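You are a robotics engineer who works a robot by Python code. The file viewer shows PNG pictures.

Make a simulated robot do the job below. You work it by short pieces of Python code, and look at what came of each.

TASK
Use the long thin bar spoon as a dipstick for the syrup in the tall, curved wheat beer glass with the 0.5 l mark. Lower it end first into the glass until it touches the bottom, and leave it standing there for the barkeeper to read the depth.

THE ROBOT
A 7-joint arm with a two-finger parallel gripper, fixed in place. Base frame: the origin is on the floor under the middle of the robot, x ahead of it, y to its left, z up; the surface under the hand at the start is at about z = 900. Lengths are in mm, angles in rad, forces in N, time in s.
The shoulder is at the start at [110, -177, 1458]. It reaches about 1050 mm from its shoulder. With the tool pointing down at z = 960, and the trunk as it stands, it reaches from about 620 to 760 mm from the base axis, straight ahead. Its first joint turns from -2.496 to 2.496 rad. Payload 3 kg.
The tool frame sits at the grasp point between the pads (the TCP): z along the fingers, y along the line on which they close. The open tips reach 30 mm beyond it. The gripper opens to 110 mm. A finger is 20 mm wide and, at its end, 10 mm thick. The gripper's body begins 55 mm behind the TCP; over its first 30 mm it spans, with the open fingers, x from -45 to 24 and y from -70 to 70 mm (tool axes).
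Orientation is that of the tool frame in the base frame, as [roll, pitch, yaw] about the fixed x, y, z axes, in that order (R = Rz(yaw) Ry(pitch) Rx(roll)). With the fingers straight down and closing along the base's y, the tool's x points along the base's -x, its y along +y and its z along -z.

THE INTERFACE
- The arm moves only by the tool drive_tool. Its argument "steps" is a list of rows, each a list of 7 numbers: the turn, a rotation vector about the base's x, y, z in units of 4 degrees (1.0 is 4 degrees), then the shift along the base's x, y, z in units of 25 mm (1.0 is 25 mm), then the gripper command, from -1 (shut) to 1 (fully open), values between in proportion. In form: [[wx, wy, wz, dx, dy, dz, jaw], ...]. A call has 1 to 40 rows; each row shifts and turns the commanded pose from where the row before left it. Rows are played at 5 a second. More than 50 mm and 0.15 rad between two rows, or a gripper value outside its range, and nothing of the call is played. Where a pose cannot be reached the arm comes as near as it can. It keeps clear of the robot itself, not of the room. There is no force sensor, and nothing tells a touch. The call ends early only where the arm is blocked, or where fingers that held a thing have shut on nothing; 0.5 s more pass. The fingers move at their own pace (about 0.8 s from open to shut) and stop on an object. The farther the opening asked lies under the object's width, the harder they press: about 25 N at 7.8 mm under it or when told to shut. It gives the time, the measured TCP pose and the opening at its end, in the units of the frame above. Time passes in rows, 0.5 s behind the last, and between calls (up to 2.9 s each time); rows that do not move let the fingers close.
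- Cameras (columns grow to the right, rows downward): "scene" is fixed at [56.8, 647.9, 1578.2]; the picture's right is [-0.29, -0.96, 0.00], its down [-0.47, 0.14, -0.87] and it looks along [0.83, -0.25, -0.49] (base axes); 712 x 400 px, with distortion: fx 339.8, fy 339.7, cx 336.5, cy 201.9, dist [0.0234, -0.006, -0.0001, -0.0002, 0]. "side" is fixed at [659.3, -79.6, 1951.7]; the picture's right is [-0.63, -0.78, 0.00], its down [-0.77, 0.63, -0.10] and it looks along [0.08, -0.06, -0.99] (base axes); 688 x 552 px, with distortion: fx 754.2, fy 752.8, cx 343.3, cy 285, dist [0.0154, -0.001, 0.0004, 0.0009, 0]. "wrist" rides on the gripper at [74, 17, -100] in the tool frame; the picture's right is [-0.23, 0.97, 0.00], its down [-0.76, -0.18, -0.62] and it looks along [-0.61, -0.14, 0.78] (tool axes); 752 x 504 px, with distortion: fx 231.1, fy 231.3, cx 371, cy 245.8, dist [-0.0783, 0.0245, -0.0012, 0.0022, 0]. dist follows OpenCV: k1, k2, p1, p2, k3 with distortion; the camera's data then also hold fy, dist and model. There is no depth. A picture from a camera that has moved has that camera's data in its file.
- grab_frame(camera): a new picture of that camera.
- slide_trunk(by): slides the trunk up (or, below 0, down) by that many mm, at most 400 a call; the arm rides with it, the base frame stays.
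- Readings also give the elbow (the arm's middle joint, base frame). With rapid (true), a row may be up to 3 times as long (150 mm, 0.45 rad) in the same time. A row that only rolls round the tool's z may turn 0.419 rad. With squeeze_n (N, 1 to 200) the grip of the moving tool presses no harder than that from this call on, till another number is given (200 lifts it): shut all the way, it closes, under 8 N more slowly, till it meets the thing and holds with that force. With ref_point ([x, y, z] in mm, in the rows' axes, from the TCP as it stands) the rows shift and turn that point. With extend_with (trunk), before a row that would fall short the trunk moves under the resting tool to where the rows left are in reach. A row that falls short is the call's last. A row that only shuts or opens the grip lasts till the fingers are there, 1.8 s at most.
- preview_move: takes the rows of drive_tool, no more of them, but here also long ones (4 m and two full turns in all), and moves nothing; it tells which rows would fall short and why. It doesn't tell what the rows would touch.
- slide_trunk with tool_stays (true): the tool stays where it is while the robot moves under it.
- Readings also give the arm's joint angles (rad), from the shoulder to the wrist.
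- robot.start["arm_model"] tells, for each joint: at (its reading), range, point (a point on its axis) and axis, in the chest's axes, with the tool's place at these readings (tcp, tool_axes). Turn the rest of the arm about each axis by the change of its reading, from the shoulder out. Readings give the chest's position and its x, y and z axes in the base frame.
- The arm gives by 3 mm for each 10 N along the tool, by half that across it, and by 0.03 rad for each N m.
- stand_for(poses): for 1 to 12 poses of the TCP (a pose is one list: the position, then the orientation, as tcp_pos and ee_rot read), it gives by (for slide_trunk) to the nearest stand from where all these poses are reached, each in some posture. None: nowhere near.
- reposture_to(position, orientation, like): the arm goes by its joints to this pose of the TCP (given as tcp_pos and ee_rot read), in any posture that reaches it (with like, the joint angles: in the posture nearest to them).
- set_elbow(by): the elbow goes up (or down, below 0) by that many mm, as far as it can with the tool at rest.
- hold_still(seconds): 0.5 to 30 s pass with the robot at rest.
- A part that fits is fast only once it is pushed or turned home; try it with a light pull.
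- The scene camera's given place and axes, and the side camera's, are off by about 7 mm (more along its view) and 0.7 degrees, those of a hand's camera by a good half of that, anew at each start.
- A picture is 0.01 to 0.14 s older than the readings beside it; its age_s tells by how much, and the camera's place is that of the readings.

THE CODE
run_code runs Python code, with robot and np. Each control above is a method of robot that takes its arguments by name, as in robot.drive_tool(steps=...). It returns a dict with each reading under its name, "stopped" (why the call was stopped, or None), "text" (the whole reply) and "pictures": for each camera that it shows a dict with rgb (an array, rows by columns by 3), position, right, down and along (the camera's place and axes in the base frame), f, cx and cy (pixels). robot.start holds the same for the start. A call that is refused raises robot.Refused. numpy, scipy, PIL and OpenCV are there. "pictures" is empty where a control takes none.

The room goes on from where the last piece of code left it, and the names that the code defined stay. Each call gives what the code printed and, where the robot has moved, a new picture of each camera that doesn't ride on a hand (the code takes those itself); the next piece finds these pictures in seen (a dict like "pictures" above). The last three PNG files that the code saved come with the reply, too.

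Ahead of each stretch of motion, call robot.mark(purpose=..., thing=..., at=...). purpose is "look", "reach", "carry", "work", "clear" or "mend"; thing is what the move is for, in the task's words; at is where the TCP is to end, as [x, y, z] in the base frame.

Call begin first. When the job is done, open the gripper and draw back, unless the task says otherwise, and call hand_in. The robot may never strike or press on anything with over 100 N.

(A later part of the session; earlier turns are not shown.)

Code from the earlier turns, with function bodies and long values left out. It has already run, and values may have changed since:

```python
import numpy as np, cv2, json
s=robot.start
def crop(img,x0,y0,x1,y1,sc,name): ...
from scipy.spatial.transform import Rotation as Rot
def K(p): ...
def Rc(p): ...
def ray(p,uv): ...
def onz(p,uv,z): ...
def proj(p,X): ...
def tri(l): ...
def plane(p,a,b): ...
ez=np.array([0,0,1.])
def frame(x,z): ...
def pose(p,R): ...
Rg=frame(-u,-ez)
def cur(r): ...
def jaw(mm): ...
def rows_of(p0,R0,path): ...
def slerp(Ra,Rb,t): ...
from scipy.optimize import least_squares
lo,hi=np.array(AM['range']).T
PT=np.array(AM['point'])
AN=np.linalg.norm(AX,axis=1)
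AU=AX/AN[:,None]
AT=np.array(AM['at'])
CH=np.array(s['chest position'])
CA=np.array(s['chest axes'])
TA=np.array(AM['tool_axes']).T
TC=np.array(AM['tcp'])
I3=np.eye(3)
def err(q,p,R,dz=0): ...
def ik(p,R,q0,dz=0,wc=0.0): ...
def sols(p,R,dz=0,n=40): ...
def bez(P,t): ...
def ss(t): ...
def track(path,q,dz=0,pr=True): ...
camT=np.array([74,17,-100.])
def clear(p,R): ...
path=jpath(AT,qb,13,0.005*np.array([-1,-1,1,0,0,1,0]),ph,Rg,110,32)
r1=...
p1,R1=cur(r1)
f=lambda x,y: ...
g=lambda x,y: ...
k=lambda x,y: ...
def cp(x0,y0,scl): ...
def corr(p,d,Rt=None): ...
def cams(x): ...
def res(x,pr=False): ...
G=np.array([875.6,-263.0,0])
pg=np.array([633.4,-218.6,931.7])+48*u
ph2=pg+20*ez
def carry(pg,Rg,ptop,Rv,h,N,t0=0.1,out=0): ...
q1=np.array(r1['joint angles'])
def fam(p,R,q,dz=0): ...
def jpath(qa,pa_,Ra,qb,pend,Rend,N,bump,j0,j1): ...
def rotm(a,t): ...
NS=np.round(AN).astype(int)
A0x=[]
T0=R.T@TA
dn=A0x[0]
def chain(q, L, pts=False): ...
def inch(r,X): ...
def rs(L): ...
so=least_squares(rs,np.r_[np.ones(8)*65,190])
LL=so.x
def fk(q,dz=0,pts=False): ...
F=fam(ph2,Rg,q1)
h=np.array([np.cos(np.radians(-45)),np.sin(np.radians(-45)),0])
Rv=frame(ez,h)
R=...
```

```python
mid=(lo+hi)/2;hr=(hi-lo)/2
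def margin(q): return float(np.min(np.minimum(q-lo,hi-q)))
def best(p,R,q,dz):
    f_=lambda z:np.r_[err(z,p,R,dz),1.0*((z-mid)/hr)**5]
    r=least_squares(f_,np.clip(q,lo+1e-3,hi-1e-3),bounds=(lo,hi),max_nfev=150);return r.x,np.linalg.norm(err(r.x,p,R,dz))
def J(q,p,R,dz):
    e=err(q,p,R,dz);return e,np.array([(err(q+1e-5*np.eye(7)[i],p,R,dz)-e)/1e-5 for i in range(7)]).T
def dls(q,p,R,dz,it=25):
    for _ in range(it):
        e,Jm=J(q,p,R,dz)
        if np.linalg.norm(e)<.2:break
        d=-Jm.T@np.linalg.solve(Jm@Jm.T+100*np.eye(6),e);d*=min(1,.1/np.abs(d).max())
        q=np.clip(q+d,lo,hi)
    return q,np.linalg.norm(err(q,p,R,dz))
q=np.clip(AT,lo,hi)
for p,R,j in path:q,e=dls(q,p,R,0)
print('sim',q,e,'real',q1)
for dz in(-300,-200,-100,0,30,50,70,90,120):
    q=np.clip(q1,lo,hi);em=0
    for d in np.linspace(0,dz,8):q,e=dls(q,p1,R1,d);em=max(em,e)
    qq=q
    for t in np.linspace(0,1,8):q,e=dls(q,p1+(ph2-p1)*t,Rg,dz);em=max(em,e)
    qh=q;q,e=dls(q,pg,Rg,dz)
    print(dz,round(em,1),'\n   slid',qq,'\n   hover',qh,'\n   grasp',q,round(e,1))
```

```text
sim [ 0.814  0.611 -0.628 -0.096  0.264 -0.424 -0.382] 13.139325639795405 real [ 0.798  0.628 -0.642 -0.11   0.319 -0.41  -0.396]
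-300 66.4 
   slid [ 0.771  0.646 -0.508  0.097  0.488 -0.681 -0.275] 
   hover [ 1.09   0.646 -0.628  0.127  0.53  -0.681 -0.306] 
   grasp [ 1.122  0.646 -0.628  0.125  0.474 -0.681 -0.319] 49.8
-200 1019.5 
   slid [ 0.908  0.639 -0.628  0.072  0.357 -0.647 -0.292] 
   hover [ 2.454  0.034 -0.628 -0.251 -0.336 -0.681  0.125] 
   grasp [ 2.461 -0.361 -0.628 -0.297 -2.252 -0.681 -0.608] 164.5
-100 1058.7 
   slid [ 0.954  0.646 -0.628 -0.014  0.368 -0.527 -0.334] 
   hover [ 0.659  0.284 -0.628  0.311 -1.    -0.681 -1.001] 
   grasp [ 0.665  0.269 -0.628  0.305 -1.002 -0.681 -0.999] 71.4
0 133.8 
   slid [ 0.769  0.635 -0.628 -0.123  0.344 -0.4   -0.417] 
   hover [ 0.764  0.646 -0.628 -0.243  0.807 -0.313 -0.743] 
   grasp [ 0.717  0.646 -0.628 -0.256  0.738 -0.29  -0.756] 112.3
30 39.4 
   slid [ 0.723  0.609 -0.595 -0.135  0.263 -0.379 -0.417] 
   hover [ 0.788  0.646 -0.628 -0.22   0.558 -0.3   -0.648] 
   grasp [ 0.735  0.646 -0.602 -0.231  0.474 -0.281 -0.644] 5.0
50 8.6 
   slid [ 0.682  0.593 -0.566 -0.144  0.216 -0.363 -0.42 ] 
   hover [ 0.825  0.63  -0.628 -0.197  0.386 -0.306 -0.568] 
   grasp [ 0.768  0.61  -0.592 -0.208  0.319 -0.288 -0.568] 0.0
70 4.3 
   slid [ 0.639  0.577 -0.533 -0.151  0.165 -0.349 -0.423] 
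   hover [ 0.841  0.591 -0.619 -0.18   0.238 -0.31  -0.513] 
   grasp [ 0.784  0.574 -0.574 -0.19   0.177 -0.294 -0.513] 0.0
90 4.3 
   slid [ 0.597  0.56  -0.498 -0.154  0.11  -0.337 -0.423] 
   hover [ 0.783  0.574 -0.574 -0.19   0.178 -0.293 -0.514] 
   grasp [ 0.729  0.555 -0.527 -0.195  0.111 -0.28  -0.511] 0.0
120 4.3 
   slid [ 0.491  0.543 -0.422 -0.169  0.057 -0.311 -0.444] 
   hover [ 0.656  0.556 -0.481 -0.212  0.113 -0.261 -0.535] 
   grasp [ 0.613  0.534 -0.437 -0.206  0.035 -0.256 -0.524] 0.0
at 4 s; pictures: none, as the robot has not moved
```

```python
tipT=np.array([-244,0,27.]);endT=np.array([48,0,24.])
def hv(az): return np.array([np.cos(np.radians(az)),np.sin(np.radians(az)),0])
def carry(pg,Rg,ptop,Rv,N,rad,t0=0.05):
    # wrist point runs on an arc, kept away from the shoulder
    wa=pg-195*Rg[:,2];wb=ptop-195*Rv[:,2]
    Cw=[wa,wa+[15,0,70],np.r_[rad,wb[1]-10,wb[2]-110],np.r_[wb[:2]+[8,12],wb[2]+5],wb]
    out=[]
    for t in np.arange(1,N+1)/N:
        R=slerp(Rg,Rv,ss((t-t0)/(1-t0)));out.append((bez(Cw,ss(t))+195*R[:,2],R,-1))
    return out
for dz in(70,95,120):
    q=np.clip(q1,lo,hi)
    for d in np.linspace(0,dz,8):q,e=dls(q,p1,R1,d)
    for t in np.linspace(0,1,8):q,e=dls(q,p1+(ph2-p1)*t,Rg,dz)
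    qg,e=dls(q,pg,Rg,dz)
    for az in(-55,-45):
        h=hv(az);Rv=frame(ez,h);ptop=G+1150*ez-Rv@tipT
        pc=carry(pg,Rg,ptop,Rv,20,770)
        pl=[(ptop-ez*d,Rv,-1) for d in(60,120,180,240)]+[(ptop-ez*225-40*h,Rv,0),(ptop-ez*150-70*h,Rv,0)]
        q=qg;print('dz',dz,'az',az)
        for i,(p,R,j) in enumerate(pc+pl):
            q,e=dls(q,p,R,dz)
            if i%2==1 or i>22:print('  ',p.round(),'tip',(p+R@tipT).round(),round(clear(p,R)),q,round(e,1))
```

```text
tip [ 872. -253. 1141.] 14 [ 0.583  0.646 -0.601 -0.07  -1.181 -0.511 -1.408] 7.5
   [ 860. -241. 1394.] tip [ 876. -263. 1150.] 23 [ 0.604  0.646 -0.611 -0.068 -1.23  -0.503 -1.438] 1.8
   [ 860. -241. 1274.] tip [ 876. -263. 1030.] 0 [ 0.515  0.564 -0.551 -0.103 -1.48  -0.503 -1.215] 0.0
   [ 860. -241. 1154.] tip [ 876. -263.  910.] 0 [ 0.222  0.492 -0.334 -0.127 -1.712 -0.487 -0.986] 0.0
   [ 837. -208. 1169.] tip [ 853. -230.  925.] 0 [ 0.349  0.497 -0.464 -0.124 -1.644 -0.525 -1.029] 0.0
   [ 820. -184. 1244.] tip [ 835. -206. 1000.] 29 [ 0.532  0.536 -0.628 -0.097 -1.494 -0.555 -1.191] 2.4
dz 70 az -45
   [ 670. -188.  940.] tip [845. -19. 910.] 156 [ 0.789  0.581 -0.582 -0.188  0.184 -0.3   -0.516] 0.1
   [ 679. -204.  963.] tip [842. -26. 916.] 143 [ 0.757  0.605 -0.586 -0.19   0.144 -0.318 -0.529] 0.0
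   [ 699. -227. 1005.] tip [838. -41. 925.] 119 [ 0.683  0.634 -0.573 -0.191  0.028 -0.349 -0.56 ] 0.0
   [ 731. -248. 1069.] tip [838. -66. 945.] 86 [ 0.634  0.646 -0.569 -0.168 -0.167 -0.406 -0.627] 11.3
   [ 766. -263. 1149.] tip [ 841. -102.  980.] 50 [ 0.648  0.646 -0.595 -0.12  -0.406 -0.476 -0.776] 13.5
   [ 799. -268. 1235.] tip [ 845. -147. 1027.] 24 [ 0.684  0.646 -0.628 -0.08  -0.645 -0.515 -0.992] 15.8
   [ 824. -265. 1309.] tip [ 852. -193. 1077.] 15 [ 0.757  0.646 -0.628 -0.059 -0.827 -0.514 -1.186] 74.1
   [ 841. -256. 1361.] tip [ 861. -230. 1117.] 0 [ 1.413  0.646 -0.628  0.044 -0.967 -0.576 -1.327] 587.0
   [ 852. -248. 1387.] tip [ 871. -255. 1142.] 15 [ 0.233  0.213 -0.628  0.381 -2.696 -0.34  -2.06 ] 258.3
   [ 857. -244. 1394.] tip [ 876. -263. 1150.] 23 [ 0.638  0.384 -0.624  0.155 -1.833 -0.403 -2.044] 0.0
   [ 857. -244. 1274.] tip [ 876. -263. 1030.] 0 [ 0.474  0.293 -0.508  0.187 -2.001 -0.347 -1.898] 0.0
   [ 857. -244. 1154.] tip [ 876. -263.  910.] 0 [ 0.267  0.271 -0.328  0.17  -1.983 -0.337 -1.609] 0.0
   [ 828. -216. 1169.] tip [ 847. -235.  925.] 0 [ 0.165  0.235 -0.326  0.234 -1.953 -0.334 -1.765] 0.0
   [ 807. -194. 1244.] tip [ 826. -214. 1000.] 29 [ 0.11   0.231 -0.379  0.298 -1.913 -0.336 -2.046] 0.0
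dz 95 az -55
   [ 670. -188.  940.] tip [845. -19. 910.] 156 [ 0.72   0.558 -0.524 -0.195  0.103 -0.283 -0.511] 0.1
   [ 677. -202.  963.] tip [841. -26. 915.] 145 [ 0.685  0.581 -0.528 -0.199  0.061 -0.303 -0.512] 0.0
   [ 695. -221. 1005.] tip [837. -38. 923.] 125 [ 0.613  0.606 -0.517 -0.195 -0.06  -0.346 -0.521] 0.0
   [ 724. -237. 1068.] tip [836. -59. 941.] 96 [ 0.534  0.622 -0.5   -0.172 -0.248 -0.413 -0.578] 0.0
   [ 760. -248. 1148.] tip [840. -93. 975.] 62 [ 0.446  0.633 -0.477 -0.149 -0.468 -0.476 -0.713] 0.0
   [ 794. -253. 1233.] tip [ 846. -137. 1023.] 34 [ 0.377  0.646 -0.464 -0.143 -0.687 -0.505 -0.886] 8.7
   [ 822. -252. 1307.] tip [ 854. -184. 1074.] 22 [ 0.414  0.646 -0.505 -0.125 -0.884 -0.52  -1.071] 24.2
   [ 843. -248. 1359.] tip [ 863. -226. 1116.] 0 [ 0.494  0.646 -0.558 -0.105 -1.058 -0.517 -1.23 ] 18.3
   [ 856. -243. 1386.] tip [ 872. -253. 1141.] 14 [ 0.554  0.646 -0.593 -0.095 -1.184 -0.503 -1.322] 9.2
   [ 860. -241. 1394.] tip [ 876. -263. 1150.] 23 [ 0.578  0.646 -0.605 -0.092 -1.235 -0.497 -1.353] 2.3
   [ 860. -241. 1274.] tip [ 876. -263. 1030.] 0 [ 0.412  0.578 -0.497 -0.147 -1.466 -0.491 -1.077] 0.0
   [ 860. -241. 1154.] tip [ 876. -263.  910.] 0 [ 0.169  0.455 -0.285 -0.094 -1.78  -0.48  -1.02 ] 0.1
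   [ 837. -208. 1169.] tip [ 853. -230.  925.] 0 [ 0.269  0.483 -0.405 -0.127 -1.685 -0.519 -0.982] 0.0
   [ 820. -184. 1244.] tip [ 835. -206. 1000.] 29 [ 0.476  0.531 -0.595 -0.115 -1.508 -0.551 -1.116] 0.0
dz 95 az -45
   [ 670. -188.  940.] tip [845. -19. 910.] 156 [ 0.72   0.558 -0.524 -0.195  0.102 -0.283 -0.512] 0.1
   [ 679. -204.  963.] tip [842. -26. 916.] 143 [ 0.688  0.582 -0.529 -0.2    0.058 -0.298 -0.518] 0.0
   [ 699. -227. 1005.] tip [838. -41. 925.] 119 [ 0.622  0.611 -0.522 -0.2   -0.064 -0.331 -0.536] 0.0
   [ 731. -248. 1069.] tip [838. -66. 945.] 86 [ 0.559  0.635 -0.518 -0.188 -0.242 -0.381 -0.596] 0.0
   [ 766. -263. 1149.] tip [ 841. -102.  980.] 50 [ 0.548  0.646 -0.544 -0.162 -0.433 -0.435 -0.721] 16.4
   [ 799. -268. 1235.] tip [ 845. -147. 1027.] 24 [ 0.631  0.646 -0.612 -0.112 -0.651 -0.489 -0.922] 19.5
   [ 824. -265. 1309.] tip [ 852. -193. 1077.] 15 [ 0.708  0.646 -0.628 -0.092 -0.815 -0.492 -1.1  ] 64.7
   [ 841. -256. 1361.] tip [ 861. -230. 1117.] 0 [ 0.821  0.646 -0.628 -0.095 -0.872 -0.475 -1.17 ] 184.0
   [ 852. -248. 1387.] tip [ 871. -255. 1142.] 15 [ 0.833  0.646 -0.628 -0.141 -0.736 -0.453 -1.083] 329.5
   [ 857. -244. 1394.] tip [ 876. -263. 1150.] 23 [ 0.016  0.646 -0.628 -0.297  0.926 -0.681 -1.874] 1025.5
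   [ 857. -244. 1274.] tip [ 876. -263. 1030.] 0 [-0.197  0.319  0.06  -0.018  1.552 -0.681 -2.325] 1045.1
   [ 857. -244. 1154.] tip [ 876. -263.  910.] 0 [ 0.574  0.195 -0.479  0.056  2.862 -0.393 -1.126] 346.0
   [ 828. -216. 1169.] tip [ 847. -235.  925.] 0 [ 0.606  0.188 -0.556  0.057  2.862 -0.43  -1.344] 352.1
   [ 807. -194. 1244.] tip [ 826. -214. 1000.] 29 [ 0.706  0.169 -0.628  0.066  2.862 -0.421 -1.546] 303.5
dz 120 az -55
   [ 670. -188.  940.] tip [845. -19. 910.] 156 [ 0.613  0.543 -0.444 -0.209  0.045 -0.259 -0.527] 0.1
   [ 677. -202.  963.] tip [841. -26. 915.] 145 [ 0.577  0.565 -0.447 -0.215 -0.01  -0.277 -0.516] 0.0
   [ 695. -221. 1005.] tip [837. -38. 923.] 125 [ 0.52   0.589 -0.446 -0.209 -0.143 -0.322 -0.506] 0.0
   [ 724. -237. 1068.] tip [836. -59. 941.] 96 [ 0.469  0.603 -0.45  -0.182 -0.324 -0.395 -0.552] 0.0
   [ 760. -248. 1148.] tip [840. -93. 975.] 62 [ 0.403  0.614 -0.443 -0.156 -0.531 -0.463 -0.681] 0.0
   [ 794. -253. 1233.] tip [ 846. -137. 1023.] 34 [ 0.329  0.636 -0.431 -0.156 -0.739 -0.491 -0.839] 0.0
   [ 822. -252. 1307.] tip [ 854. -184. 1074.] 22 [ 0.328  0.646 -0.457 -0.161 -0.914 -0.494 -0.983] 24.2
   [ 843. -248. 1359.] tip [ 863. -226. 1116.] 0 [ 0.425  0.646 -0.527 -0.142 -1.062 -0.497 -1.126] 30.2
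   [ 856. -243. 1386.] tip [ 872. -253. 1141.] 14 [ 0.504  0.646 -0.573 -0.126 -1.19  -0.493 -1.224] 14.0
   [ 860. -241. 1394.] tip [ 876. -263. 1150.] 23 [ 0.534  0.646 -0.588 -0.119 -1.245 -0.489 -1.259] 3.5
   [ 860. -241. 1274.] tip [ 876. -263. 1030.] 0 [ 0.356  0.562 -0.455 -0.154 -1.524 -0.49  -1.025] 0.0
   [ 860. -241. 1154.] tip [ 876. -263.  910.] 0 [ 0.038  0.412 -0.191 -0.043 -1.814 -0.459 -1.078] 0.1
   [ 837. -208. 1169.] tip [ 853. -230.  925.] 0 [ 0.253  0.424 -0.37  -0.071 -1.816 -0.513 -1.075] 0.2
   [ 820. -184. 1244.] tip [ 835. -206. 1000.] 29 [ 0.472  0.481 -0.568 -0.092 -1.656 -0.554 -1.15 ] 0.0
dz 120 az -45
   [ 670. -188.  940.] tip [845. -19. 910.] 156 [ 0.613  0.543 -0.444 -0.209  0.045 -0.259 -0.527] 0.1
   [ 679. -204.  963.] tip [842. -26. 916.] 143 [ 0.579  0.566 -0.448 -0.217 -0.014 -0.272 -0.522] 0.0
   [ 699. -227. 1005.] tip [838. -41. 925.] 119 [ 0.527  0.593 -0.45  -0.216 -0.153 -0.307 -0.518] 0.0
   [ 731. -248. 1069.] tip [838. -66. 945.] 86 [ 0.489  0.615 -0.464 -0.2   -0.329 -0.361 -0.563] 0.0
   [ 766. -263. 1149.] tip [ 841. -102.  980.] 50 [ 0.454  0.643 -0.484 -0.191 -0.506 -0.406 -0.669] 0.0
   [ 799. -268. 1235.] tip [ 845. -147. 1027.] 24 [ 0.53   0.646 -0.565 -0.16  -0.661 -0.449 -0.833] 36.1
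   [ 824. -265. 1309.] tip [ 852. -193. 1077.] 15 [ 0.653  0.646 -0.628 -0.121 -0.833 -0.473 -1.023] 50.4
   [ 841. -256. 1361.] tip [ 861. -230. 1117.] 0 [ 0.614  0.646 -0.628 -0.189 -0.701 -0.423 -0.999] 248.4
   [ 852. -248. 1387.] tip [ 871. -255. 1142.] 15 [ 0.027  0.646 -0.628 -0.297  1.019 -0.669 -2.422] 1091.8
   [ 857. -244. 1394.] tip [ 876. -263. 1150.] 23 [ 0.172  0.35  -0.266 -0.078  2.862 -0.663 -1.621] 558.4
   [ 857. -244. 1274.] tip [ 876. -263. 1030.] 0 [ 0.54   0.224 -0.565  0.083  2.862 -0.439 -1.459] 411.4
   [ 857. -244. 1154.] tip [ 876. -263.  910.] 0 [ 0.489  0.217 -0.457  0.038  2.862 -0.455 -1.146] 404.0
   [ 828. -216. 1169.] tip [ 847. -235.  925.] 0 [ 0.594  0.186 -0.535  0.049  2.862 -0.436 -1.268] 351.3
   [ 807. -194. 1244.] tip [ 826. -214. 1000.] 29 [ 0.712  0.163 -0.628  0.061  2.862 -0.424 -1.493] 299.9
at 4 s; pictures: none, as the robot has not moved
```

```python
def carry(pg,Rg,ptop,Rv,N,t0=0.08):
    # lay out the way of the spoon's tip; it comes over the rim from above
    ta=pg+Rg@tipT;tb=ptop+Rv@tipT
    Ct=[ta,ta+[20,0,90],np.r_[ta[0]+70,ta[1]-20,tb[2]-20],tb+[10,110,15],tb]
    out=[]
    for t in np.arange(1,N+1)/N:
        R=slerp(Rg,Rv,ss((t-t0)/(1-t0)));out.append((bez(Ct,ss(t))-R@tipT,R,-1))
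    return out
for dz in(80,110):
    q=np.clip(q1,lo,hi)
    for d in np.linspace(0,dz,8):q,e=dls(q,p1,R1,d)
    for t in np.linspace(0,1,8):q,e=dls(q,p1+(ph2-p1)*t,Rg,dz)
    qg,e=dls(q,pg,Rg,dz)
    for az in(-70,-85):
        h=hv(az);Rv=frame(ez,h);ptop=G+1150*ez-Rv@tipT
        pc=carry(pg,Rg,ptop,Rv,20)
        pl=[(ptop-ez*d,Rv,-1) for d in(60,120,180,240)]+[(ptop-ez*225-40*h,Rv,0),(ptop-ez*180-110*h,Rv,0)]
        q=qg;print('dz',dz,'az',az)
        for i,(p,R,j) in enumerate(pc+pl):
            q,e=dls(q,p,R,dz)
            if i%2==1 or i>22:print(p.round(),(p+R@tipT).round(),round(clear(p,R)),q.round(2),round(e,1))
```

```text
dz 80 az -70
[ 671. -186.  942.] [848. -18. 915.] 156 [ 0.77  0.57 -0.56 -0.19  0.17 -0.3  -0.51] 0.0
[ 686. -192.  987.] [855. -19. 944.] 144 [ 0.76  0.6  -0.57 -0.17  0.17 -0.35 -0.52] 0.0
[ 715. -203. 1066.] [867. -26. 990.] 117 [ 0.66  0.63 -0.53 -0.13  0.07 -0.44 -0.55] 0.1
[ 755. -216. 1164.] [ 880.  -43. 1043.] 80 [ 0.45  0.62 -0.4  -0.07 -0.2  -0.56 -0.7 ] 0.0
[ 795. -226. 1261.] [ 888.  -74. 1092.] 79 [-0.1   0.59 -0.07 -0.   -0.69 -0.63 -1.1 ] 0.2
[ 828. -233. 1336.] [ 890. -119. 1128.] 85 [-0.17  0.57 -0.07  0.04 -0.95 -0.65 -1.38] 34.0
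[ 849. -237. 1381.] [ 886. -170. 1147.] 56 [-0.23  0.62 -0.04 -0.06 -1.14 -0.58 -1.37] 34.0
[ 860. -238. 1397.] [ 881. -217. 1153.] 26 [-0.23  0.58 -0.05 -0.01 -1.38 -0.56 -1.55] 15.9
[ 865. -238. 1396.] [ 877. -251. 1151.] 24 [-0.23  0.58 -0.05 -0.05 -1.51 -0.53 -1.51] 1.1
[ 866. -238. 1394.] [ 876. -263. 1150.] 23 [-0.22  0.61 -0.06 -0.11 -1.55 -0.52 -1.39] 0.1
[ 866. -238. 1274.] [ 876. -263. 1030.] 0 [-0.23  0.52 -0.05 -0.07 -1.58 -0.52 -1.28] 9.0
[ 866. -238. 1154.] [ 876. -263.  910.] 0 [-0.22  0.42 -0.05  0.   -1.61 -0.51 -1.28] 40.1
[ 853. -200. 1169.] [ 862. -225.  925.] 0 [-0.28  0.46 -0.05 -0.05 -1.59 -0.53 -1.18] 32.3
[ 829. -134. 1214.] [ 838. -160.  970.] 69 [-0.39  0.47 -0.05 -0.03 -1.54 -0.57 -1.28] 17.4
dz 80 az -85
[ 671. -186.  942.] [848. -18. 915.] 156 [ 0.77  0.57 -0.56 -0.19  0.17 -0.3  -0.51] 0.0
[ 684. -190.  988.] [855. -19. 944.] 145 [ 0.76  0.6  -0.57 -0.17  0.18 -0.35 -0.51] 0.0
[ 712. -199. 1068.] [867. -26. 990.] 122 [ 0.65  0.62 -0.52 -0.13  0.07 -0.46 -0.53] 0.1
[ 748. -209. 1167.] [ 880.  -43. 1043.] 89 [ 0.38  0.61 -0.36 -0.05 -0.23 -0.6  -0.69] 0.0
[ 787. -218. 1263.] [ 888.  -74. 1092.] 85 [-0.13  0.56 -0.06  0.06 -0.66 -0.68 -1.12] 30.7
[ 821. -226. 1338.] [ 890. -119. 1128.] 87 [-0.23  0.65 -0.02 -0.07 -0.75 -0.63 -1.12] 88.5
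[ 846. -231. 1382.] [ 886. -170. 1147.] 56 [-0.23  0.62 -0.04 -0.03 -0.96 -0.65 -1.32] 107.5
[ 862. -234. 1397.] [ 881. -217. 1153.] 26 [-0.27  0.62 -0.03 -0.07 -1.22 -0.62 -1.38] 87.5
[ 870. -236. 1396.] [ 877. -251. 1151.] 24 [-0.24  0.6  -0.05 -0.07 -1.37 -0.62 -1.44] 82.8
[ 873. -236. 1394.] [ 876. -263. 1150.] 23 [-0.24  0.59 -0.05 -0.08 -1.47 -0.6  -1.44] 67.7
[ 873. -236. 1274.] [ 876. -263. 1030.] 0 [-0.23  0.49 -0.06 -0.   -1.54 -0.59 -1.44] 70.9
[ 873. -236. 1154.] [ 876. -263.  910.] 0 [-0.22  0.47 -0.06 -0.04 -1.51 -0.6  -1.24] 109.7
[ 870. -196. 1169.] [ 872. -223.  925.] 0 [-0.25  0.46 -0.06 -0.02 -1.52 -0.61 -1.28] 109.1
[ 864. -127. 1214.] [ 866. -153.  970.] 69 [-0.37  0.46 -0.06  0.   -1.51 -0.62 -1.38] 95.7
dz 110 az -70
[ 671. -186.  942.] [848. -18. 915.] 156 [ 0.69  0.54 -0.5  -0.19  0.07 -0.28 -0.51] 0.0
[ 686. -192.  987.] [855. -19. 944.] 144 [ 0.68  0.57 -0.51 -0.18  0.08 -0.32 -0.51] 0.0
[ 715. -203. 1066.] [867. -26. 990.] 117 [ 0.61  0.61 -0.49 -0.14 -0.   -0.42 -0.54] 0.1
[ 755. -216. 1164.] [ 880.  -43. 1043.] 80 [ 0.43  0.6  -0.39 -0.08 -0.25 -0.54 -0.68] 0.0
[ 795. -226. 1261.] [ 888.  -74. 1092.] 79 [-0.04  0.58 -0.11 -0.01 -0.67 -0.62 -1.05] 0.1
[ 828. -233. 1336.] [ 890. -119. 1128.] 85 [-0.2   0.6  -0.04 -0.04 -0.9  -0.6  -1.22] 32.1
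[ 849. -237. 1381.] [ 886. -170. 1147.] 56 [-0.21  0.58 -0.05 -0.01 -1.16 -0.59 -1.42] 30.7
[ 860. -238. 1397.] [ 881. -217. 1153.] 26 [-0.23  0.59 -0.05 -0.06 -1.36 -0.55 -1.4 ] 15.6
[ 865. -238. 1396.] [ 877. -251. 1151.] 24 [-0.23  0.57 -0.05 -0.06 -1.51 -0.52 -1.45] 2.0
[ 866. -238. 1394.] [ 876. -263. 1150.] 23 [-0.22  0.59 -0.06 -0.1  -1.55 -0.52 -1.37] 0.1
[ 866. -238. 1274.] [ 876. -263. 1030.] 0 [-0.23  0.51 -0.05 -0.07 -1.58 -0.52 -1.25] 15.1
[ 866. -238. 1154.] [ 876. -263.  910.] 0 [-0.22  0.41 -0.05  0.   -1.62 -0.51 -1.25] 51.3
[ 853. -200. 1169.] [ 862. -225.  925.] 0 [-0.27  0.44 -0.05 -0.05 -1.59 -0.53 -1.15] 42.1
[ 829. -134. 1214.] [ 838. -160.  970.] 69 [-0.38  0.45 -0.05 -0.03 -1.55 -0.57 -1.25] 27.8
dz 110 az -85
[ 671. -186.  942.] [848. -18. 915.] 156 [ 0.69  0.54 -0.5  -0.19  0.07 -0.28 -0.51] 0.0
[ 684. -190.  988.] [855. -19. 944.] 145 [ 0.68  0.57 -0.51 -0.18  0.09 -0.33 -0.5 ] 0.0
[ 712. -199. 1068.] [867. -26. 990.] 122 [ 0.6   0.6  -0.48 -0.13  0.   -0.44 -0.52] 0.1
[ 748. -209. 1167.] [ 880.  -43. 1043.] 89 [ 0.37  0.59 -0.35 -0.05 -0.26 -0.58 -0.68] 0.0
[ 787. -218. 1263.] [ 888.  -74. 1092.] 85 [-0.13  0.54 -0.06  0.06 -0.66 -0.68 -1.1 ] 26.4
[ 821. -226. 1338.] [ 890. -119. 1128.] 87 [-0.22  0.63 -0.02 -0.06 -0.74 -0.64 -1.1 ] 87.3
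[ 846. -231. 1382.] [ 886. -170. 1147.] 56 [-0.21  0.56 -0.07  0.02 -1.07 -0.67 -1.41] 86.5
[ 862. -234. 1397.] [ 881. -217. 1153.] 26 [-0.24  0.58 -0.05 -0.04 -1.24 -0.63 -1.41] 83.7
[ 870. -236. 1396.] [ 877. -251. 1151.] 24 [-0.24  0.58 -0.05 -0.06 -1.37 -0.62 -1.41] 85.3
[ 873. -236. 1394.] [ 876. -263. 1150.] 23 [-0.24  0.58 -0.05 -0.08 -1.46 -0.6  -1.41] 71.2
[ 873. -236. 1274.] [ 876. -263. 1030.] 0 [-0.23  0.48 -0.06 -0.   -1.54 -0.59 -1.41] 76.1
[ 873. -236. 1154.] [ 876. -263.  910.] 0 [-0.22  0.46 -0.06 -0.04 -1.52 -0.59 -1.21] 111.8
[ 870. -196. 1169.] [ 872. -223.  925.] 0 [-0.25  0.44 -0.06 -0.01 -1.52 -0.6  -1.25] 115.9
[ 864. -127. 1214.] [ 866. -153.  970.] 69 [-0.33  0.49 -0.05 -0.07 -1.42 -0.62 -1.15] 124.7
at 4 s; pictures: none, as the robot has not moved
```

```python
from math import comb
def plan_carry(qg,ptop,Rv,dz,qt,verbose=False):
    ts=np.linspace(0,1,16)[1:];B=np.array([[comb(4,i)*t**i*(1-t)**(4-i) for i in range(5)] for t in ts])
    pg_,Rg_=fk(qg,dz)
    def f_(z):
        Q=np.vstack([qg,z.reshape(4,7)]);q=B@Q;e=[err(Q[-1],ptop,Rv,dz)*2]
        e.append((np.diff(Q,axis=0)*NS*8).ravel())
        m=np.minimum(q-lo,hi-q);e.append((np.maximum(0,0.04-m)*1000).ravel())
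        cl=[]
        for t,qi in zip(ts,q):
            p,R=fk(qi,dz);tip=p+R@tipT
            cl+= [max(0,23+60*(1-t)**.8-clear(p,R)),max(0,905+min(t,.5)*220-tip[2])]
        e.append(cl);return np.concatenate(e)
    z0=np.array([qg+(qt-qg)*a for a in(.25,.5,.75,1)]).ravel()
    r=least_squares(f_,z0,max_nfev=25);return np.vstack([qg,r.x.reshape(4,7)]),r.cost
plans={}
for dz in(80,110):
    q=np.clip(q1,lo,hi)
    for d in np.linspace(0,dz,8):q,e=dls(q,p1,R1,d)
    for t in np.linspace(0,1,8):q,e=dls(q,p1+(ph2-p1)*t,Rg,dz)
    qg,e=dls(q,pg,Rg,dz)
    for az in(-58,):
        h=hv(az);Rv=frame(ez,h);ptop=G+1150*ez-Rv@tipT
        Q,c=plan_carry(qg,ptop,Rv,dz,np.array([.4,.6,-.5,-.07,-1.35,-.52,-1.4]));plans[dz,az]=Q
        pc=[fk(bez(Q,ss(t)),dz)+(-1,) for t in np.arange(1,21)/20]
        pl=[(ptop-ez*d,Rv,-1) for d in(60,120,180,240)]+[(ptop-ez*225-40*h,Rv,0),(ptop-ez*180-110*h,Rv,0)]
        q=qg;print('dz',dz,'az',az,c)
        for i,(p,R,j) in enumerate(pc+pl):
            q,e=dls(q,p,R,dz)
            if i%2==1 or i>22:print(p.round(),(p+R@tipT).round(),round(clear(p,R)),q.round(2),round(e,1))
```

```text
dz 80 az -58 55.067816683594586
[ 680. -193.  946.] [852. -20. 917.] 147 [ 0.75  0.57 -0.54 -0.18  0.13 -0.3  -0.54] 0.0
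[ 708. -207.  983.] [862. -20. 946.] 123 [ 0.74  0.58 -0.53 -0.16  0.08 -0.34 -0.62] 0.0
[ 738. -212. 1034.] [864.  -9. 979.] 100 [ 0.69  0.59 -0.51 -0.13  0.   -0.39 -0.72] 0.0
[ 764. -201. 1086.] [ 852.   12. 1003.] 81 [ 0.6   0.61 -0.49 -0.1  -0.1  -0.44 -0.83] 0.0
[ 785. -183. 1135.] [ 834.   24. 1014.] 57 [ 0.49  0.63 -0.48 -0.1  -0.23 -0.46 -0.94] 0.0
[ 806. -174. 1185.] [ 824.    6. 1019.] 68 [ 0.41  0.65 -0.48 -0.11 -0.41 -0.47 -1.03] 4.3
[ 830. -184. 1244.] [ 834.  -55. 1035.] 84 [ 0.39  0.65 -0.5  -0.1  -0.65 -0.49 -1.13] 11.6
[ 849. -208. 1311.] [ 855. -146. 1074.] 56 [ 0.42  0.65 -0.52 -0.1  -0.92 -0.5  -1.24] 15.9
[ 859. -231. 1370.] [ 871. -229. 1125.] 0 [ 0.46  0.65 -0.54 -0.1  -1.14 -0.5  -1.33] 14.3
[ 861. -240. 1394.] [ 876. -263. 1150.] 23 [ 0.49  0.65 -0.55 -0.09 -1.24 -0.51 -1.38] 4.9
[ 861. -240. 1274.] [ 876. -263. 1030.] 0 [ 0.35  0.58 -0.45 -0.14 -1.46 -0.5  -1.13] 0.0
[ 861. -240. 1154.] [ 876. -263.  910.] 0 [ 0.08  0.45 -0.24 -0.07 -1.74 -0.49 -1.09] 0.1
[ 840. -206. 1169.] [ 854. -229.  925.] 0 [ 0.19  0.48 -0.36 -0.11 -1.66 -0.53 -1.04] 0.0
[ 803. -147. 1214.] [ 817. -170.  970.] 69 [ 0.34  0.5  -0.54 -0.1  -1.54 -0.59 -1.13] 0.1
dz 110 az -58 44.85436667194979
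[ 680. -186.  946.] [848. -10. 915.] 153 [ 0.65  0.54 -0.48 -0.19  0.02 -0.28 -0.53] 0.0
[ 709. -187.  985.] [852.   8. 939.] 136 [ 0.61  0.56 -0.48 -0.17 -0.06 -0.32 -0.57] 0.0
[ 744. -182. 1040.] [854.  25. 968.] 108 [ 0.54  0.58 -0.48 -0.15 -0.16 -0.36 -0.65] 0.0
[ 774. -172. 1099.] [850.  37. 994.] 77 [ 0.47  0.6  -0.48 -0.13 -0.28 -0.4  -0.74] 0.0
[ 796. -161. 1154.] [ 840.   35. 1012.] 61 [ 0.39  0.63 -0.47 -0.13 -0.4  -0.43 -0.84] 0.0
[ 815. -160. 1205.] [ 833.    5. 1024.] 87 [ 0.32  0.65 -0.47 -0.14 -0.54 -0.44 -0.94] 0.2
[ 833. -176. 1259.] [ 839.  -60. 1043.] 94 [ 0.32  0.65 -0.48 -0.14 -0.74 -0.46 -1.05] 13.1
[ 850. -204. 1319.] [ 855. -149. 1079.] 56 [ 0.35  0.65 -0.5  -0.14 -0.97 -0.48 -1.15] 18.1
[ 859. -230. 1372.] [ 870. -230. 1126.] 0 [ 0.4   0.65 -0.52 -0.13 -1.16 -0.49 -1.22] 16.6
[ 861. -240. 1394.] [ 876. -263. 1150.] 23 [ 0.43  0.65 -0.53 -0.13 -1.25 -0.5  -1.27] 6.4
[ 861. -240. 1274.] [ 876. -263. 1030.] 0 [ 0.28  0.56 -0.4  -0.14 -1.52 -0.5  -1.07] 0.0
[ 861. -240. 1154.] [ 876. -263.  910.] 0 [-0.21  0.41 -0.04 -0.02 -1.71 -0.44 -1.14] 2.5
[ 840. -206. 1169.] [ 854. -229.  925.] 0 [-0.22  0.35 -0.08  0.09 -1.68 -0.46 -1.39] 0.0
[ 803. -147. 1214.] [ 817. -170.  970.] 69 [-0.26  0.31 -0.14  0.18 -1.73 -0.49 -1.65] 0.0
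at 4 s; pictures: none, as the robot has not moved
```

```python
def selfmotion(q,p,R,dz,n=60,st=0.05):
    out=[q];prev=None
    for i in range(n):
        e,Jm=J(q,p,R,dz);v=np.linalg.svd(Jm)[2][-1]
        if prev is None:
            if fk(q+1e-3*v,dz,True)[2][3][2]>fk(q,dz,True)[2][3][2]:v=-v
        elif v@prev<0:v=-v
        prev=v;q=q+st*v
        for _ in range(3):
            e,Jm=J(q,p,R,dz);q=q-np.linalg.pinv(Jm)@e
        out.append(q)
    return out
SM={}
for dz in(60,90,120):
    q=np.clip(q1,lo,hi)
    for d in np.linspace(0,dz,8):q,e=dls(q,p1,R1,d)
    L=selfmotion(q,p1,R1,dz,40);SM[dz]=L;print('dz',dz)
    for q in L[::4]:print('  ',q.round(2),fk(q,dz,True)[2][3].round(),round(margin(q),3))
```

```text
dz 60
   [ 0.66  0.59 -0.55 -0.15  0.19 -0.36 -0.42] [ 535. -180. 1340.] 0.06
   [ 0.71  0.57 -0.57 -0.12  0.13 -0.38 -0.39] [ 530. -187. 1330.] 0.061
   [ 0.73  0.55 -0.57 -0.11  0.09 -0.39 -0.38] [ 528. -191. 1325.] 0.053
   [ 0.75  0.54 -0.58 -0.1   0.06 -0.4  -0.37] [ 525. -193. 1321.] 0.048
   [ 0.76  0.54 -0.58 -0.09  0.04 -0.41 -0.37] [ 524. -195. 1317.] 0.043
   [ 0.77  0.53 -0.59 -0.08  0.01 -0.41 -0.36] [ 522. -196. 1314.] 0.04
   [ 0.82  0.49 -0.6  -0.04 -0.11 -0.45 -0.36] [ 515. -201. 1296.] 0.026
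   [ 0.79  0.51 -0.59 -0.07 -0.03 -0.43 -0.36] [ 519. -199. 1307.] 0.034
   [ 0.75  0.54 -0.58 -0.1   0.06 -0.4  -0.37] [ 525. -194. 1320.] 0.047
   [ 0.74  0.55 -0.58 -0.11  0.09 -0.39 -0.38] [ 527. -191. 1324.] 0.052
   [ 0.71  0.56 -0.57 -0.12  0.12 -0.38 -0.39] [ 529. -188. 1329.] 0.059
dz 90
   [ 0.6   0.56 -0.5  -0.15  0.11 -0.34 -0.42] [ 541. -178. 1348.] 0.086
   [ 0.64  0.54 -0.52 -0.13  0.06 -0.36 -0.4 ] [ 536. -184. 1340.] 0.102
   [ 0.67  0.53 -0.53 -0.12  0.03 -0.37 -0.39] [ 533. -187. 1335.] 0.101
   [ 0.69  0.52 -0.53 -0.11  0.   -0.38 -0.38] [ 531. -190. 1330.] 0.094
   [ 0.7   0.52 -0.54 -0.1  -0.02 -0.38 -0.38] [ 529. -191. 1327.] 0.088
   [ 0.71  0.51 -0.54 -0.09 -0.04 -0.39 -0.37] [ 527. -193. 1324.] 0.084
   [ 0.72  0.5  -0.55 -0.09 -0.06 -0.4  -0.37] [ 526. -194. 1321.] 0.081
   [ 0.76  0.47 -0.56 -0.06 -0.14 -0.42 -0.37] [ 519. -197. 1308.] 0.068
   [ 0.79  0.44 -0.57 -0.03 -0.23 -0.45 -0.38] [ 513. -198. 1295.] 0.058
   [ 0.8   0.43 -0.57 -0.02 -0.26 -0.46 -0.38] [ 510. -197. 1290.] 0.056
   [ 0.81  0.42 -0.57 -0.01 -0.29 -0.47 -0.39] [ 508. -196. 1285.] 0.054
dz 120
   [ 0.49  0.54 -0.42 -0.17  0.06 -0.31 -0.44] [ 549. -171. 1358.] 0.103
   [ 0.56  0.52 -0.46 -0.14  0.   -0.34 -0.41] [ 542. -180. 1348.] 0.123
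   [ 0.6   0.51 -0.47 -0.12 -0.04 -0.35 -0.4 ] [ 538. -184. 1342.] 0.137
   [ 0.62  0.5  -0.48 -0.11 -0.06 -0.36 -0.39] [ 535. -186. 1338.] 0.146
   [ 0.64  0.49 -0.49 -0.1  -0.08 -0.37 -0.39] [ 533. -188. 1334.] 0.14
   [ 0.65  0.49 -0.49 -0.1  -0.1  -0.37 -0.38] [ 531. -189. 1332.] 0.135
   [ 0.66  0.48 -0.5  -0.09 -0.11 -0.38 -0.38] [ 530. -190. 1330.] 0.132
   [ 0.68  0.47 -0.51 -0.07 -0.15 -0.39 -0.38] [ 526. -192. 1322.] 0.122
   [ 0.73  0.43 -0.52 -0.03 -0.26 -0.43 -0.39] [ 516. -193. 1304.] 0.104
   [ 0.74  0.4  -0.53 -0.01 -0.31 -0.45 -0.41] [ 511. -192. 1296.] 0.099
   [ 0.73  0.42 -0.53 -0.03 -0.28 -0.44 -0.39] [ 514. -193. 1302.] 0.103
at 4 s; pictures: none, as the robot has not moved
```

```python
def logm(M):
    v=.5*np.array([M[2,1]-M[1,2],M[0,2]-M[2,0],M[1,0]-M[0,1]]);n=np.linalg.norm(v)
    return v if n<1e-6 else v/n*np.arctan2(n,(np.trace(M)-1)/2)
def err(q,p,R,dz=0):
    a,B=fk(q,dz);return np.r_[a-p,300*logm(B@R.T)]
for dz in(0,30,60,90,120):
    q=np.clip(q1,lo,hi)
    for d in np.linspace(0,dz,8):q,e=dls(q,p1,R1,d)
    L=selfmotion(q,p1,R1,dz,45);SM[dz]=L;print('dz',dz)
    for q in L[::5]:print('  ',q.round(2),fk(q,dz,True)[2][3].round(),round(margin(q),3))
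```

```text
dz 0
   [ 0.77  0.64 -0.63 -0.12  0.34 -0.4  -0.42] [ 522. -186. 1320.] 0.0
   [ 0.86  0.57 -0.65 -0.06  0.15 -0.45 -0.35] [ 514. -202. 1294.] -0.021
   [ 0.91  0.5  -0.66 -0.   -0.07 -0.51 -0.35] [ 505. -207. 1264.] -0.032
   [ 0.91  0.42 -0.66  0.05 -0.29 -0.57 -0.4 ] [ 496. -199. 1236.] -0.035
   [ 0.87  0.36 -0.66  0.11 -0.49 -0.61 -0.49] [ 488. -180. 1213.] -0.027
   [ 0.75  0.31 -0.62  0.17 -0.64 -0.65 -0.61] [ 484. -154. 1193.] 0.008
   [ 0.57  0.29 -0.54  0.24 -0.69 -0.68 -0.73] [ 484. -129. 1176.] -0.003
   [ 0.38  0.29 -0.43  0.3  -0.62 -0.71 -0.79] [ 488. -116. 1160.] -0.034
   [ 0.21  0.29 -0.31  0.33 -0.49 -0.74 -0.8 ] [ 492. -114. 1148.] -0.061
   [ 0.08  0.29 -0.19  0.35 -0.32 -0.76 -0.77] [ 495. -121. 1139.] -0.081
dz 30
   [ 0.72  0.61 -0.6  -0.13  0.26 -0.38 -0.42] [ 528. -184. 1329.] 0.033
   [ 0.82  0.55 -0.62 -0.07  0.07 -0.44 -0.36] [ 518. -200. 1303.] 0.005
   [ 0.88  0.47 -0.64 -0.01 -0.14 -0.49 -0.36] [ 507. -204. 1273.] -0.01
   [ 0.89  0.4  -0.64  0.05 -0.36 -0.55 -0.42] [ 496. -195. 1245.] -0.014
   [ 0.83  0.33 -0.63  0.11 -0.55 -0.6  -0.52] [ 487. -174. 1221.] -0.002
   [ 0.69  0.29 -0.58  0.18 -0.67 -0.63 -0.65] [ 482. -147. 1201.] 0.046
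   [ 0.5   0.28 -0.49  0.25 -0.66 -0.67 -0.74] [ 483. -126. 1183.] 0.012
   [ 0.32  0.28 -0.37  0.3  -0.56 -0.7  -0.78] [ 486. -117. 1168.] -0.018
   [ 0.17  0.28 -0.25  0.33 -0.4  -0.72 -0.78] [ 489. -119. 1157.] -0.042
   [ 0.04  0.28 -0.14  0.34 -0.23 -0.74 -0.74] [ 491. -127. 1149.] -0.058
dz 60
   [ 0.66  0.59 -0.55 -0.15  0.19 -0.36 -0.42] [ 535. -180. 1340.] 0.06
   [ 0.77  0.53 -0.59 -0.08  0.01 -0.41 -0.36] [ 522. -196. 1314.] 0.04
   [ 0.84  0.45 -0.61 -0.02 -0.19 -0.47 -0.37] [ 509. -201. 1283.] 0.02
   [ 0.86  0.38 -0.61  0.05 -0.4  -0.53 -0.43] [ 496. -191. 1254.] 0.015
   [ 0.79  0.32 -0.6   0.12 -0.58 -0.58 -0.55] [ 486. -168. 1229.] 0.033
   [ 0.63  0.28 -0.53  0.19 -0.65 -0.62 -0.67] [ 481. -141. 1208.] 0.061
   [ 0.44  0.27 -0.43  0.25 -0.6  -0.65 -0.75] [ 482. -125. 1191.] 0.028
   [ 0.26  0.27 -0.32  0.3  -0.47 -0.68 -0.77] [ 484. -120. 1177.] 0.0
   [ 0.12  0.27 -0.2   0.32 -0.31 -0.7  -0.75] [ 486. -124. 1167.] -0.02
   [-0.01  0.27 -0.08  0.33 -0.13 -0.71 -0.71] [ 488. -134. 1162.] -0.031
dz 90
   [ 0.59  0.56 -0.5  -0.16  0.11 -0.34 -0.42] [ 541. -178. 1348.] 0.085
   [ 0.72  0.5  -0.55 -0.09 -0.06 -0.4  -0.37] [ 526. -194. 1321.] 0.081
   [ 0.8   0.43 -0.57 -0.02 -0.26 -0.46 -0.38] [ 510. -197. 1290.] 0.056
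   [ 0.8   0.35 -0.58  0.05 -0.46 -0.52 -0.46] [ 496. -185. 1260.] 0.053
   [ 0.71  0.3  -0.54  0.13 -0.6  -0.57 -0.59] [ 485. -159. 1234.] 0.085
   [ 0.52  0.27 -0.46  0.21 -0.6  -0.61 -0.7 ] [ 481. -136. 1214.] 0.072
   [ 0.34  0.26 -0.35  0.26 -0.5  -0.64 -0.74] [ 481. -126. 1198.] 0.041
   [ 0.18  0.26 -0.24  0.29 -0.35 -0.66 -0.74] [ 482. -126. 1187.] 0.019
   [ 0.04  0.26 -0.12  0.31 -0.19 -0.68 -0.71] [ 484. -132. 1179.] 0.004
   [-0.09  0.26 -0.01  0.31 -0.01 -0.68 -0.67] [ 485. -141. 1177.] -0.001
dz 120
   [ 0.53  0.53 -0.44 -0.15  0.03 -0.32 -0.42] [ 545. -176. 1353.] 0.114
   [ 0.67  0.47 -0.5  -0.08 -0.13 -0.39 -0.38] [ 528. -191. 1326.] 0.126
   [ 0.75  0.4  -0.53 -0.01 -0.33 -0.45 -0.41] [ 510. -192. 1294.] 0.099
   [ 0.73  0.33 -0.52  0.08 -0.5  -0.52 -0.51] [ 493. -174. 1262.] 0.105
   [ 0.58  0.28 -0.46  0.16 -0.57 -0.57 -0.64] [ 484. -148. 1237.] 0.116
   [ 0.39  0.27 -0.36  0.22 -0.49 -0.6  -0.71] [ 481. -133. 1219.] 0.081
   [ 0.22  0.26 -0.25  0.26 -0.36 -0.62 -0.72] [ 481. -130. 1206.] 0.057
   [ 0.07  0.26 -0.13  0.28 -0.2  -0.64 -0.71] [ 481. -134. 1198.] 0.041
   [-0.07  0.26 -0.02  0.29 -0.03 -0.65 -0.67] [ 482. -141. 1195.] 0.035
   [-0.21  0.26  0.09  0.29  0.15 -0.64 -0.64] [ 483. -149. 1196.] 0.038
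at 4 s; pictures: none, as the robot has not moved
```

```python
def carry(pg,Rg,ptop,Rv,N,ox=20,t0=0.05,t1=0.9):
    ta=pg+Rg@tipT;tb=ptop+Rv@tipT
    Ct=[ta,ta+[10,0,80],np.r_[ta[0]+ox,ta[1]-20,tb[2]-40],tb+[-20+ox/2,100,15],tb]
    out=[]
    for t in np.arange(1,N+1)/N:
        R=slerp(Rg,Rv,ss((t-t0)/(t1-t0)));out.append((bez(Ct,ss(t))-R@tipT,R,-1))
    return out
for dz in(90,120):
  for ie in(0,20):
    q=SM[dz][ie]
    for t in np.linspace(0,1,8):q,e=dls(q,p1+(ph2-p1)*t,Rg,dz)
    mh=margin(q);qg,e=dls(q,pg,Rg,dz);print('dz',dz,'elbow',ie,qg.round(2),round(mh,3))
    for az in(-35,-45,-55,-62):
      for ox in(-20,20):
        h=hv(az);Rv=frame(ez,h);ptop=G+1150*ez-Rv@tipT
        pc=carry(pg,Rg,ptop,Rv,20,ox)
        pl=[(ptop-ez*d,Rv,-1) for d in(60,120,180,240)]+[(ptop-ez*225-40*h,Rv,0),(ptop-ez*180-110*h,Rv,0)]
        q=qg;ms=[];es=[]
        for i,(p,R,j) in enumerate(pc+pl):
            q,e=dls(q,p,R,dz,12);ms.append(margin(q));es.append(e)
            if i==19:qt=q
        print('   az',az,ox,'margin',round(min(ms),3),np.argmin(ms),'err',round(max(es),1),'clear',round(min(clear(p,R) for p,R,j in pc)),qt.round(2))
```

```text
dz 90 elbow 0 [ 0.7   0.56 -0.52 -0.2   0.13 -0.27 -0.53] 0.065
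   az -35 -20 margin 0.0 5 err 1416.7 clear 23 [ 0.64  0.29 -0.63  0.24 -1.84 -0.28 -2.32]
   az -35 20 margin 0.0 5 err 1429.1 clear 23 [ 0.66  0.29 -0.63  0.23 -1.85 -0.28 -2.31]
   az -45 -20 margin 0.0 5 err 1406.6 clear 23 [-0.02  0.18 -0.54  0.5  -2.85 -0.29 -1.97]
   az -45 20 margin 0.0 5 err 1364.4 clear 23 [ 0.93  0.26 -0.48  0.65 -2.86 -0.16 -1.92]
   az -55 -20 margin 0.0 5 err 55.5 clear 23 [ 0.58  0.65 -0.61 -0.09 -1.23 -0.5  -1.37]
   az -55 20 margin 0.0 6 err 69.9 clear 23 [ 0.58  0.65 -0.61 -0.09 -1.23 -0.5  -1.37]
   az -62 -20 margin 0.0 5 err 37.7 clear 23 [ 0.29  0.65 -0.43 -0.13 -1.29 -0.51 -1.3 ]
   az -62 20 margin 0.0 13 err 78.6 clear 23 [ 0.21  0.65 -0.39 -0.18 -1.27 -0.5  -1.21]
dz 90 elbow 20 [ 0.93  0.21 -0.6   0.14 -0.86 -0.55 -0.78] 0.0
   az -35 -20 margin 0.0 3 err 1291.9 clear 23 [ 2.21  0.1  -0.63 -0.3   2.86 -0.27 -1.45]
   az -35 20 margin 0.0 3 err 1400.9 clear 23 [ 0.64  0.29 -0.63  0.23 -1.84 -0.28 -2.32]
   az -45 -20 margin 0.0 3 err 1373.9 clear 23 [ 0.16  0.19 -0.62  0.42 -2.76 -0.3  -2.02]
   az -45 20 margin 0.0 10 err 1358.0 clear 23 [ 0.9   0.26 -0.48  0.65 -2.86 -0.15 -1.93]
   az -55 -20 margin 0.0 3 err 49.6 clear 23 [ 0.58  0.65 -0.61 -0.09 -1.23 -0.5  -1.37]
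   az -55 20 margin 0.0 10 err 69.0 clear 23 [ 0.58  0.65 -0.61 -0.09 -1.23 -0.5  -1.37]
   az -62 -20 margin 0.0 10 err 37.5 clear 23 [ 0.29  0.65 -0.43 -0.13 -1.29 -0.51 -1.3 ]
   az -62 20 margin 0.0 13 err 78.6 clear 23 [ 0.21  0.65 -0.39 -0.18 -1.27 -0.5  -1.21]
dz 120 elbow 0 [ 0.62  0.53 -0.44 -0.2   0.03 -0.26 -0.52] 0.089
   az -35 -20 margin 0.0 6 err 1196.2 clear 23 [ 0.04  0.27 -0.07  0.13  1.17 -0.68 -1.91]
   az -35 20 margin 0.0 6 err 1246.3 clear 23 [ 2.46  0.28 -0.63  0.28 -0.68 -0.38  2.39]
   az -45 -20 margin 0.0 6 err 1211.5 clear 23 [-0.05  0.65 -0.63 -0.3   1.02 -0.64 -1.75]
   az -45 20 margin 0.0 7 err 1196.0 clear 23 [ 0.04  0.65 -0.63 -0.3   0.43 -0.32 -1.3 ]
   az -55 -20 margin 0.0 6 err 53.9 clear 23 [ 0.53  0.65 -0.59 -0.12 -1.24 -0.49 -1.26]
   az -55 20 margin 0.0 11 err 81.1 clear 23 [ 0.52  0.65 -0.59 -0.13 -1.23 -0.49 -1.24]
   az -62 -20 margin 0.0 7 err 22.5 clear 23 [ 0.19  0.65 -0.37 -0.17 -1.33 -0.5  -1.18]
   az -62 20 margin 0.0 15 err 33.6 clear 23 [ 0.11  0.65 -0.32 -0.2  -1.36 -0.49 -1.12]
dz 120 elbow 20 [ 0.67  0.21 -0.46  0.21 -0.71 -0.56 -0.86] 0.098
   az -35 -20 margin 0.0 9 err 83.7 clear 23 [ 0.61  0.27 -0.63  0.24 -1.88 -0.27 -2.28]
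   az -35 20 margin 0.0 11 err 1382.8 clear 23 [ 0.64  0.27 -0.63  0.23 -1.91 -0.27 -2.25]
   az -45 -20 margin 0.0 11 err 1422.4 clear 23 [ 0.68  0.33 -0.63  0.14 -2.04 -0.39 -1.96]
   az -45 20 margin 0.0 12 err 505.0 clear 23 [ 0.33  0.65 -0.63 -0.3  -0.34 -0.33 -0.98]
   az -55 -20 margin 0.0 12 err 34.5 clear 23 [ 0.53  0.65 -0.59 -0.12 -1.24 -0.49 -1.26]
   az -55 20 margin 0.0 12 err 71.2 clear 23 [ 0.53  0.65 -0.59 -0.13 -1.23 -0.49 -1.25]
   az -62 -20 margin 0.0 12 err 22.5 clear 23 [ 0.19  0.65 -0.37 -0.17 -1.33 -0.5  -1.18]
   az -62 20 margin 0.0 15 err 33.4 clear 23 [ 0.11  0.65 -0.32 -0.2  -1.36 -0.49 -1.12]
at 4 s; pictures: none, as the robot has not moved
```

```python
import time
SEG=[]
for i in range(7):
    g_={1:LL[0:2],2:LL[2:4],3:LL[4:6],5:LL[6:8]}.get(i)
    SEG.append([0.] if g_ is None else [g_[min(n,1)] for n in range(NS[i])])
K0=[np.array([[0,-a[2],a[1]],[a[2],0,-a[0]],[-a[1],a[0],0]]) for a in A0x]
def fkb(Q,dz):
    n=len(Q);p=np.tile(CH+CA.T@PT[0],(n,1))+np.outer(np.ones(n)*dz,ez);R=np.tile(CA.T,(n,1,1));ax=[];mp=[]
    for i in range(7):
        M=I3+np.sin(Q[:,i])[:,None,None]*K0[i]+(1-np.cos(Q[:,i]))[:,None,None]*(K0[i]@K0[i]);ax.append(R@A0x[i]*NS[i]);sm=0
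        for L in SEG[i]:p=p+R@dn*L;sm=sm+p;R=R@M
        mp.append(sm/NS[i])
    ax=np.stack(ax,1);mp=np.stack(mp,1)
    return p,R@T0,np.concatenate([np.cross(ax,p[:,None]-mp),300*ax],2).transpose(0,2,1)
def stepb(Q,P,R,dz,it=2):
    for _ in range(it):
        p,B,Jm=fkb(Q,dz);e=np.c_[P-p,300*Rot.from_matrix(R@B.transpose(0,2,1)).as_rotvec()]
        Q=Q+(Jm.transpose(0,2,1)@np.linalg.solve(Jm@Jm.transpose(0,2,1)+100*np.eye(6),e[...,None]))[...,0]
    return Q,np.linalg.svd(Jm,compute_uv=False)[:,-1]
def clearb(P,R):
    a=P+R@endT;b=P+R@tipT;pts=a[:,None]+(b-a)[:,None]*np.linspace(0,1,20)[None,:,None]
    dr=np.linalg.norm(pts[...,:2]-G[:2],axis=2)-41;dzz=pts[...,2]-1127
    return (np.hypot(np.maximum(dr,0),np.maximum(dzz,0))+np.minimum(np.maximum(dr,dzz),0)).min(1)
def ends(Z):
    Rv=np.array([frame(ez,hv(a)) for a in Z[:,0]]);return G+1150*ez-Rv@tipT,Rv
def poseb(Z,t,pa_,Ra,E):
    ptop,Rv=E;b=np.array([comb(4,i)*t**i*(1-t)**(4-i) for i in(1,2,3)])
    D=Z[:,1:].reshape(-1,3,6);d=np.einsum('i,nij->nj',b,D)
    w_=Rot.from_matrix(Rv@Ra.T).as_rotvec()
    return pa_+(ptop-pa_)*t+d[:,:3],Rot.from_rotvec(w_*t+d[:,3:]/250).as_matrix()@Ra
def costb(Z,qg,dz,pa_,Ra,log=None,mg=0.06):
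    E=ends(Z);Q=np.tile(qg,(len(Z),1));out=[Z[:,1:]*0.06];N=24
    h=np.array([hv(a) for a in Z[:,0]])
    L=[poseb(Z,t,pa_,Ra,E)+(t,) for t in np.arange(1,N+1)/N]+[(E[0]-ez*d,E[1],None) for d in np.arange(30,241,30)]+[(E[0]-ez*(240-d*.4)-d*h,E[1],None) for d in(30,60,90)]
    for P,R,t in L:
        Q,sv=stepb(Q,P,R,dz);m=np.minimum(Q-lo,hi-Q)
        out+=[np.maximum(0,mg-m)*400,np.maximum(0,35-sv)[:,None]*.7]
        c=clearb(P,R);tip=P+R@tipT
        if t is not None:
            out+=[np.c_[np.maximum(0,min(55,21+200*(1-t))-c)*2,np.maximum(0,904+min(t,.3)*250-tip[:,2])*2,np.maximum(0,(P+R@endT)[:,2]-1450),np.maximum(0,(P+R@camT)[:,2]-1475)]]
        if log is not None:log.append((P[0].round(),tip[0].round(),round(c[0]),Q[0].round(2),round(m[0].min(),3),round(sv[0])))
    return np.concatenate(out,1)
def opt(qg,dz,pa_,Ra,z0,mg=0.06):
    f_=lambda z:costb(z[None],qg,dz,pa_,Ra,mg=mg)[0]
    def jf(z):
        c=costb(np.vstack([z,z+0.05*np.eye(len(z))]),qg,dz,pa_,Ra,mg=mg);return ((c[1:]-c[0])/.05).T
    r=least_squares(f_,z0,jac=jf,max_nfev=40,x_scale=np.r_[.2,np.ones(18)]);return r.x,r.cost
Q=AT[None].copy();pp,RR=fk(AT)
for p,R,j in path:Q,_=stepb(Q,p[None],R[None],0,4)
print('min-norm sim of first move',Q,'real',q1)
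OP={}
for dz,ie in((80,0),(120,0),(120,20),(120,30),(90,25)):
    t_=time.time();Q=SM[dz][ie][None] if dz in SM else SM[90][0][None]
    for t in np.linspace(0,1,8):Q,_=stepb(Q,(p1+(pg-p1)*t)[None],Rg[None],dz)
    z,c=opt(Q[0],dz,pg,Rg,np.r_[-58 if ie==0 else -45,np.tile([10,30,30,0,0,0],3)]);log=[];costb(z[None],Q[0],dz,pg,Rg,log);OP[dz,ie]=(z,log)
    print(dz,ie,Q[0].round(2),'cost',round(c),'margin',min(l[4] for l in log),'sv',min(l[5] for l in log),z.round(),round(time.time()-t_))
```

```text
min-norm sim of first move [[ 0.464  0.413 -0.347 -0.056 -0.235 -0.367 -0.449]] real [ 0.798  0.628 -0.642 -0.11   0.319 -0.41  -0.396]
80 0 [ 0.01  0.32  0.01  0.01  0.01 -0.33 -0.78] cost 8825 margin -0.1 sv 15 [-58.  10.  30.  30.  -0.  -0.   0.  10.  30.  30.  -0.   0.  -0.  10.
  30.  30.   0.   0.   0.] 0
120 0 [-23.3    6.8   -2.24   7.75 -29.16   1.05   7.89] cost 7567984698 margin -57.834 sv 2 [-58.  10.  30.  30.  -0.   0.  -0.  10.  30.  30.  -0.   0.   0.  10.
  30.  30.   0.   0.   0.] 1
120 20 [ 0.02  0.34 -0.   -0.05 -0.   -0.28 -0.77] cost 4669 margin 0.068 sv 6 [-45.  10.  30.  30.  -0.   0.   0.  10.  30.  30.   0.  -0.   0.  10.
  30.  30.   0.   0.   0.] 0
120 30 [ 0.11  0.39 -0.14 -0.14  0.   -0.2  -0.6 ] cost 4785 margin 0.049 sv 3 [-45.  10.  30.  30.   0.  -0.   0.  10.  30.  30.   0.   0.   0.  10.
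  30.  30.  -0.   0.   0.] 1
90 25 [-0.    0.27  0.01  0.08  0.01 -0.38 -0.78] cost 1300 margin 0.069 sv 20 [ -48.  -11.   30.    2.   52.  -69.   -0.   10.   30.   44. -130.  -41.
  113.   13.   54.   30.   96.   -0.    6.] 1
at 4 s; pictures: none, as the robot has not moved
```

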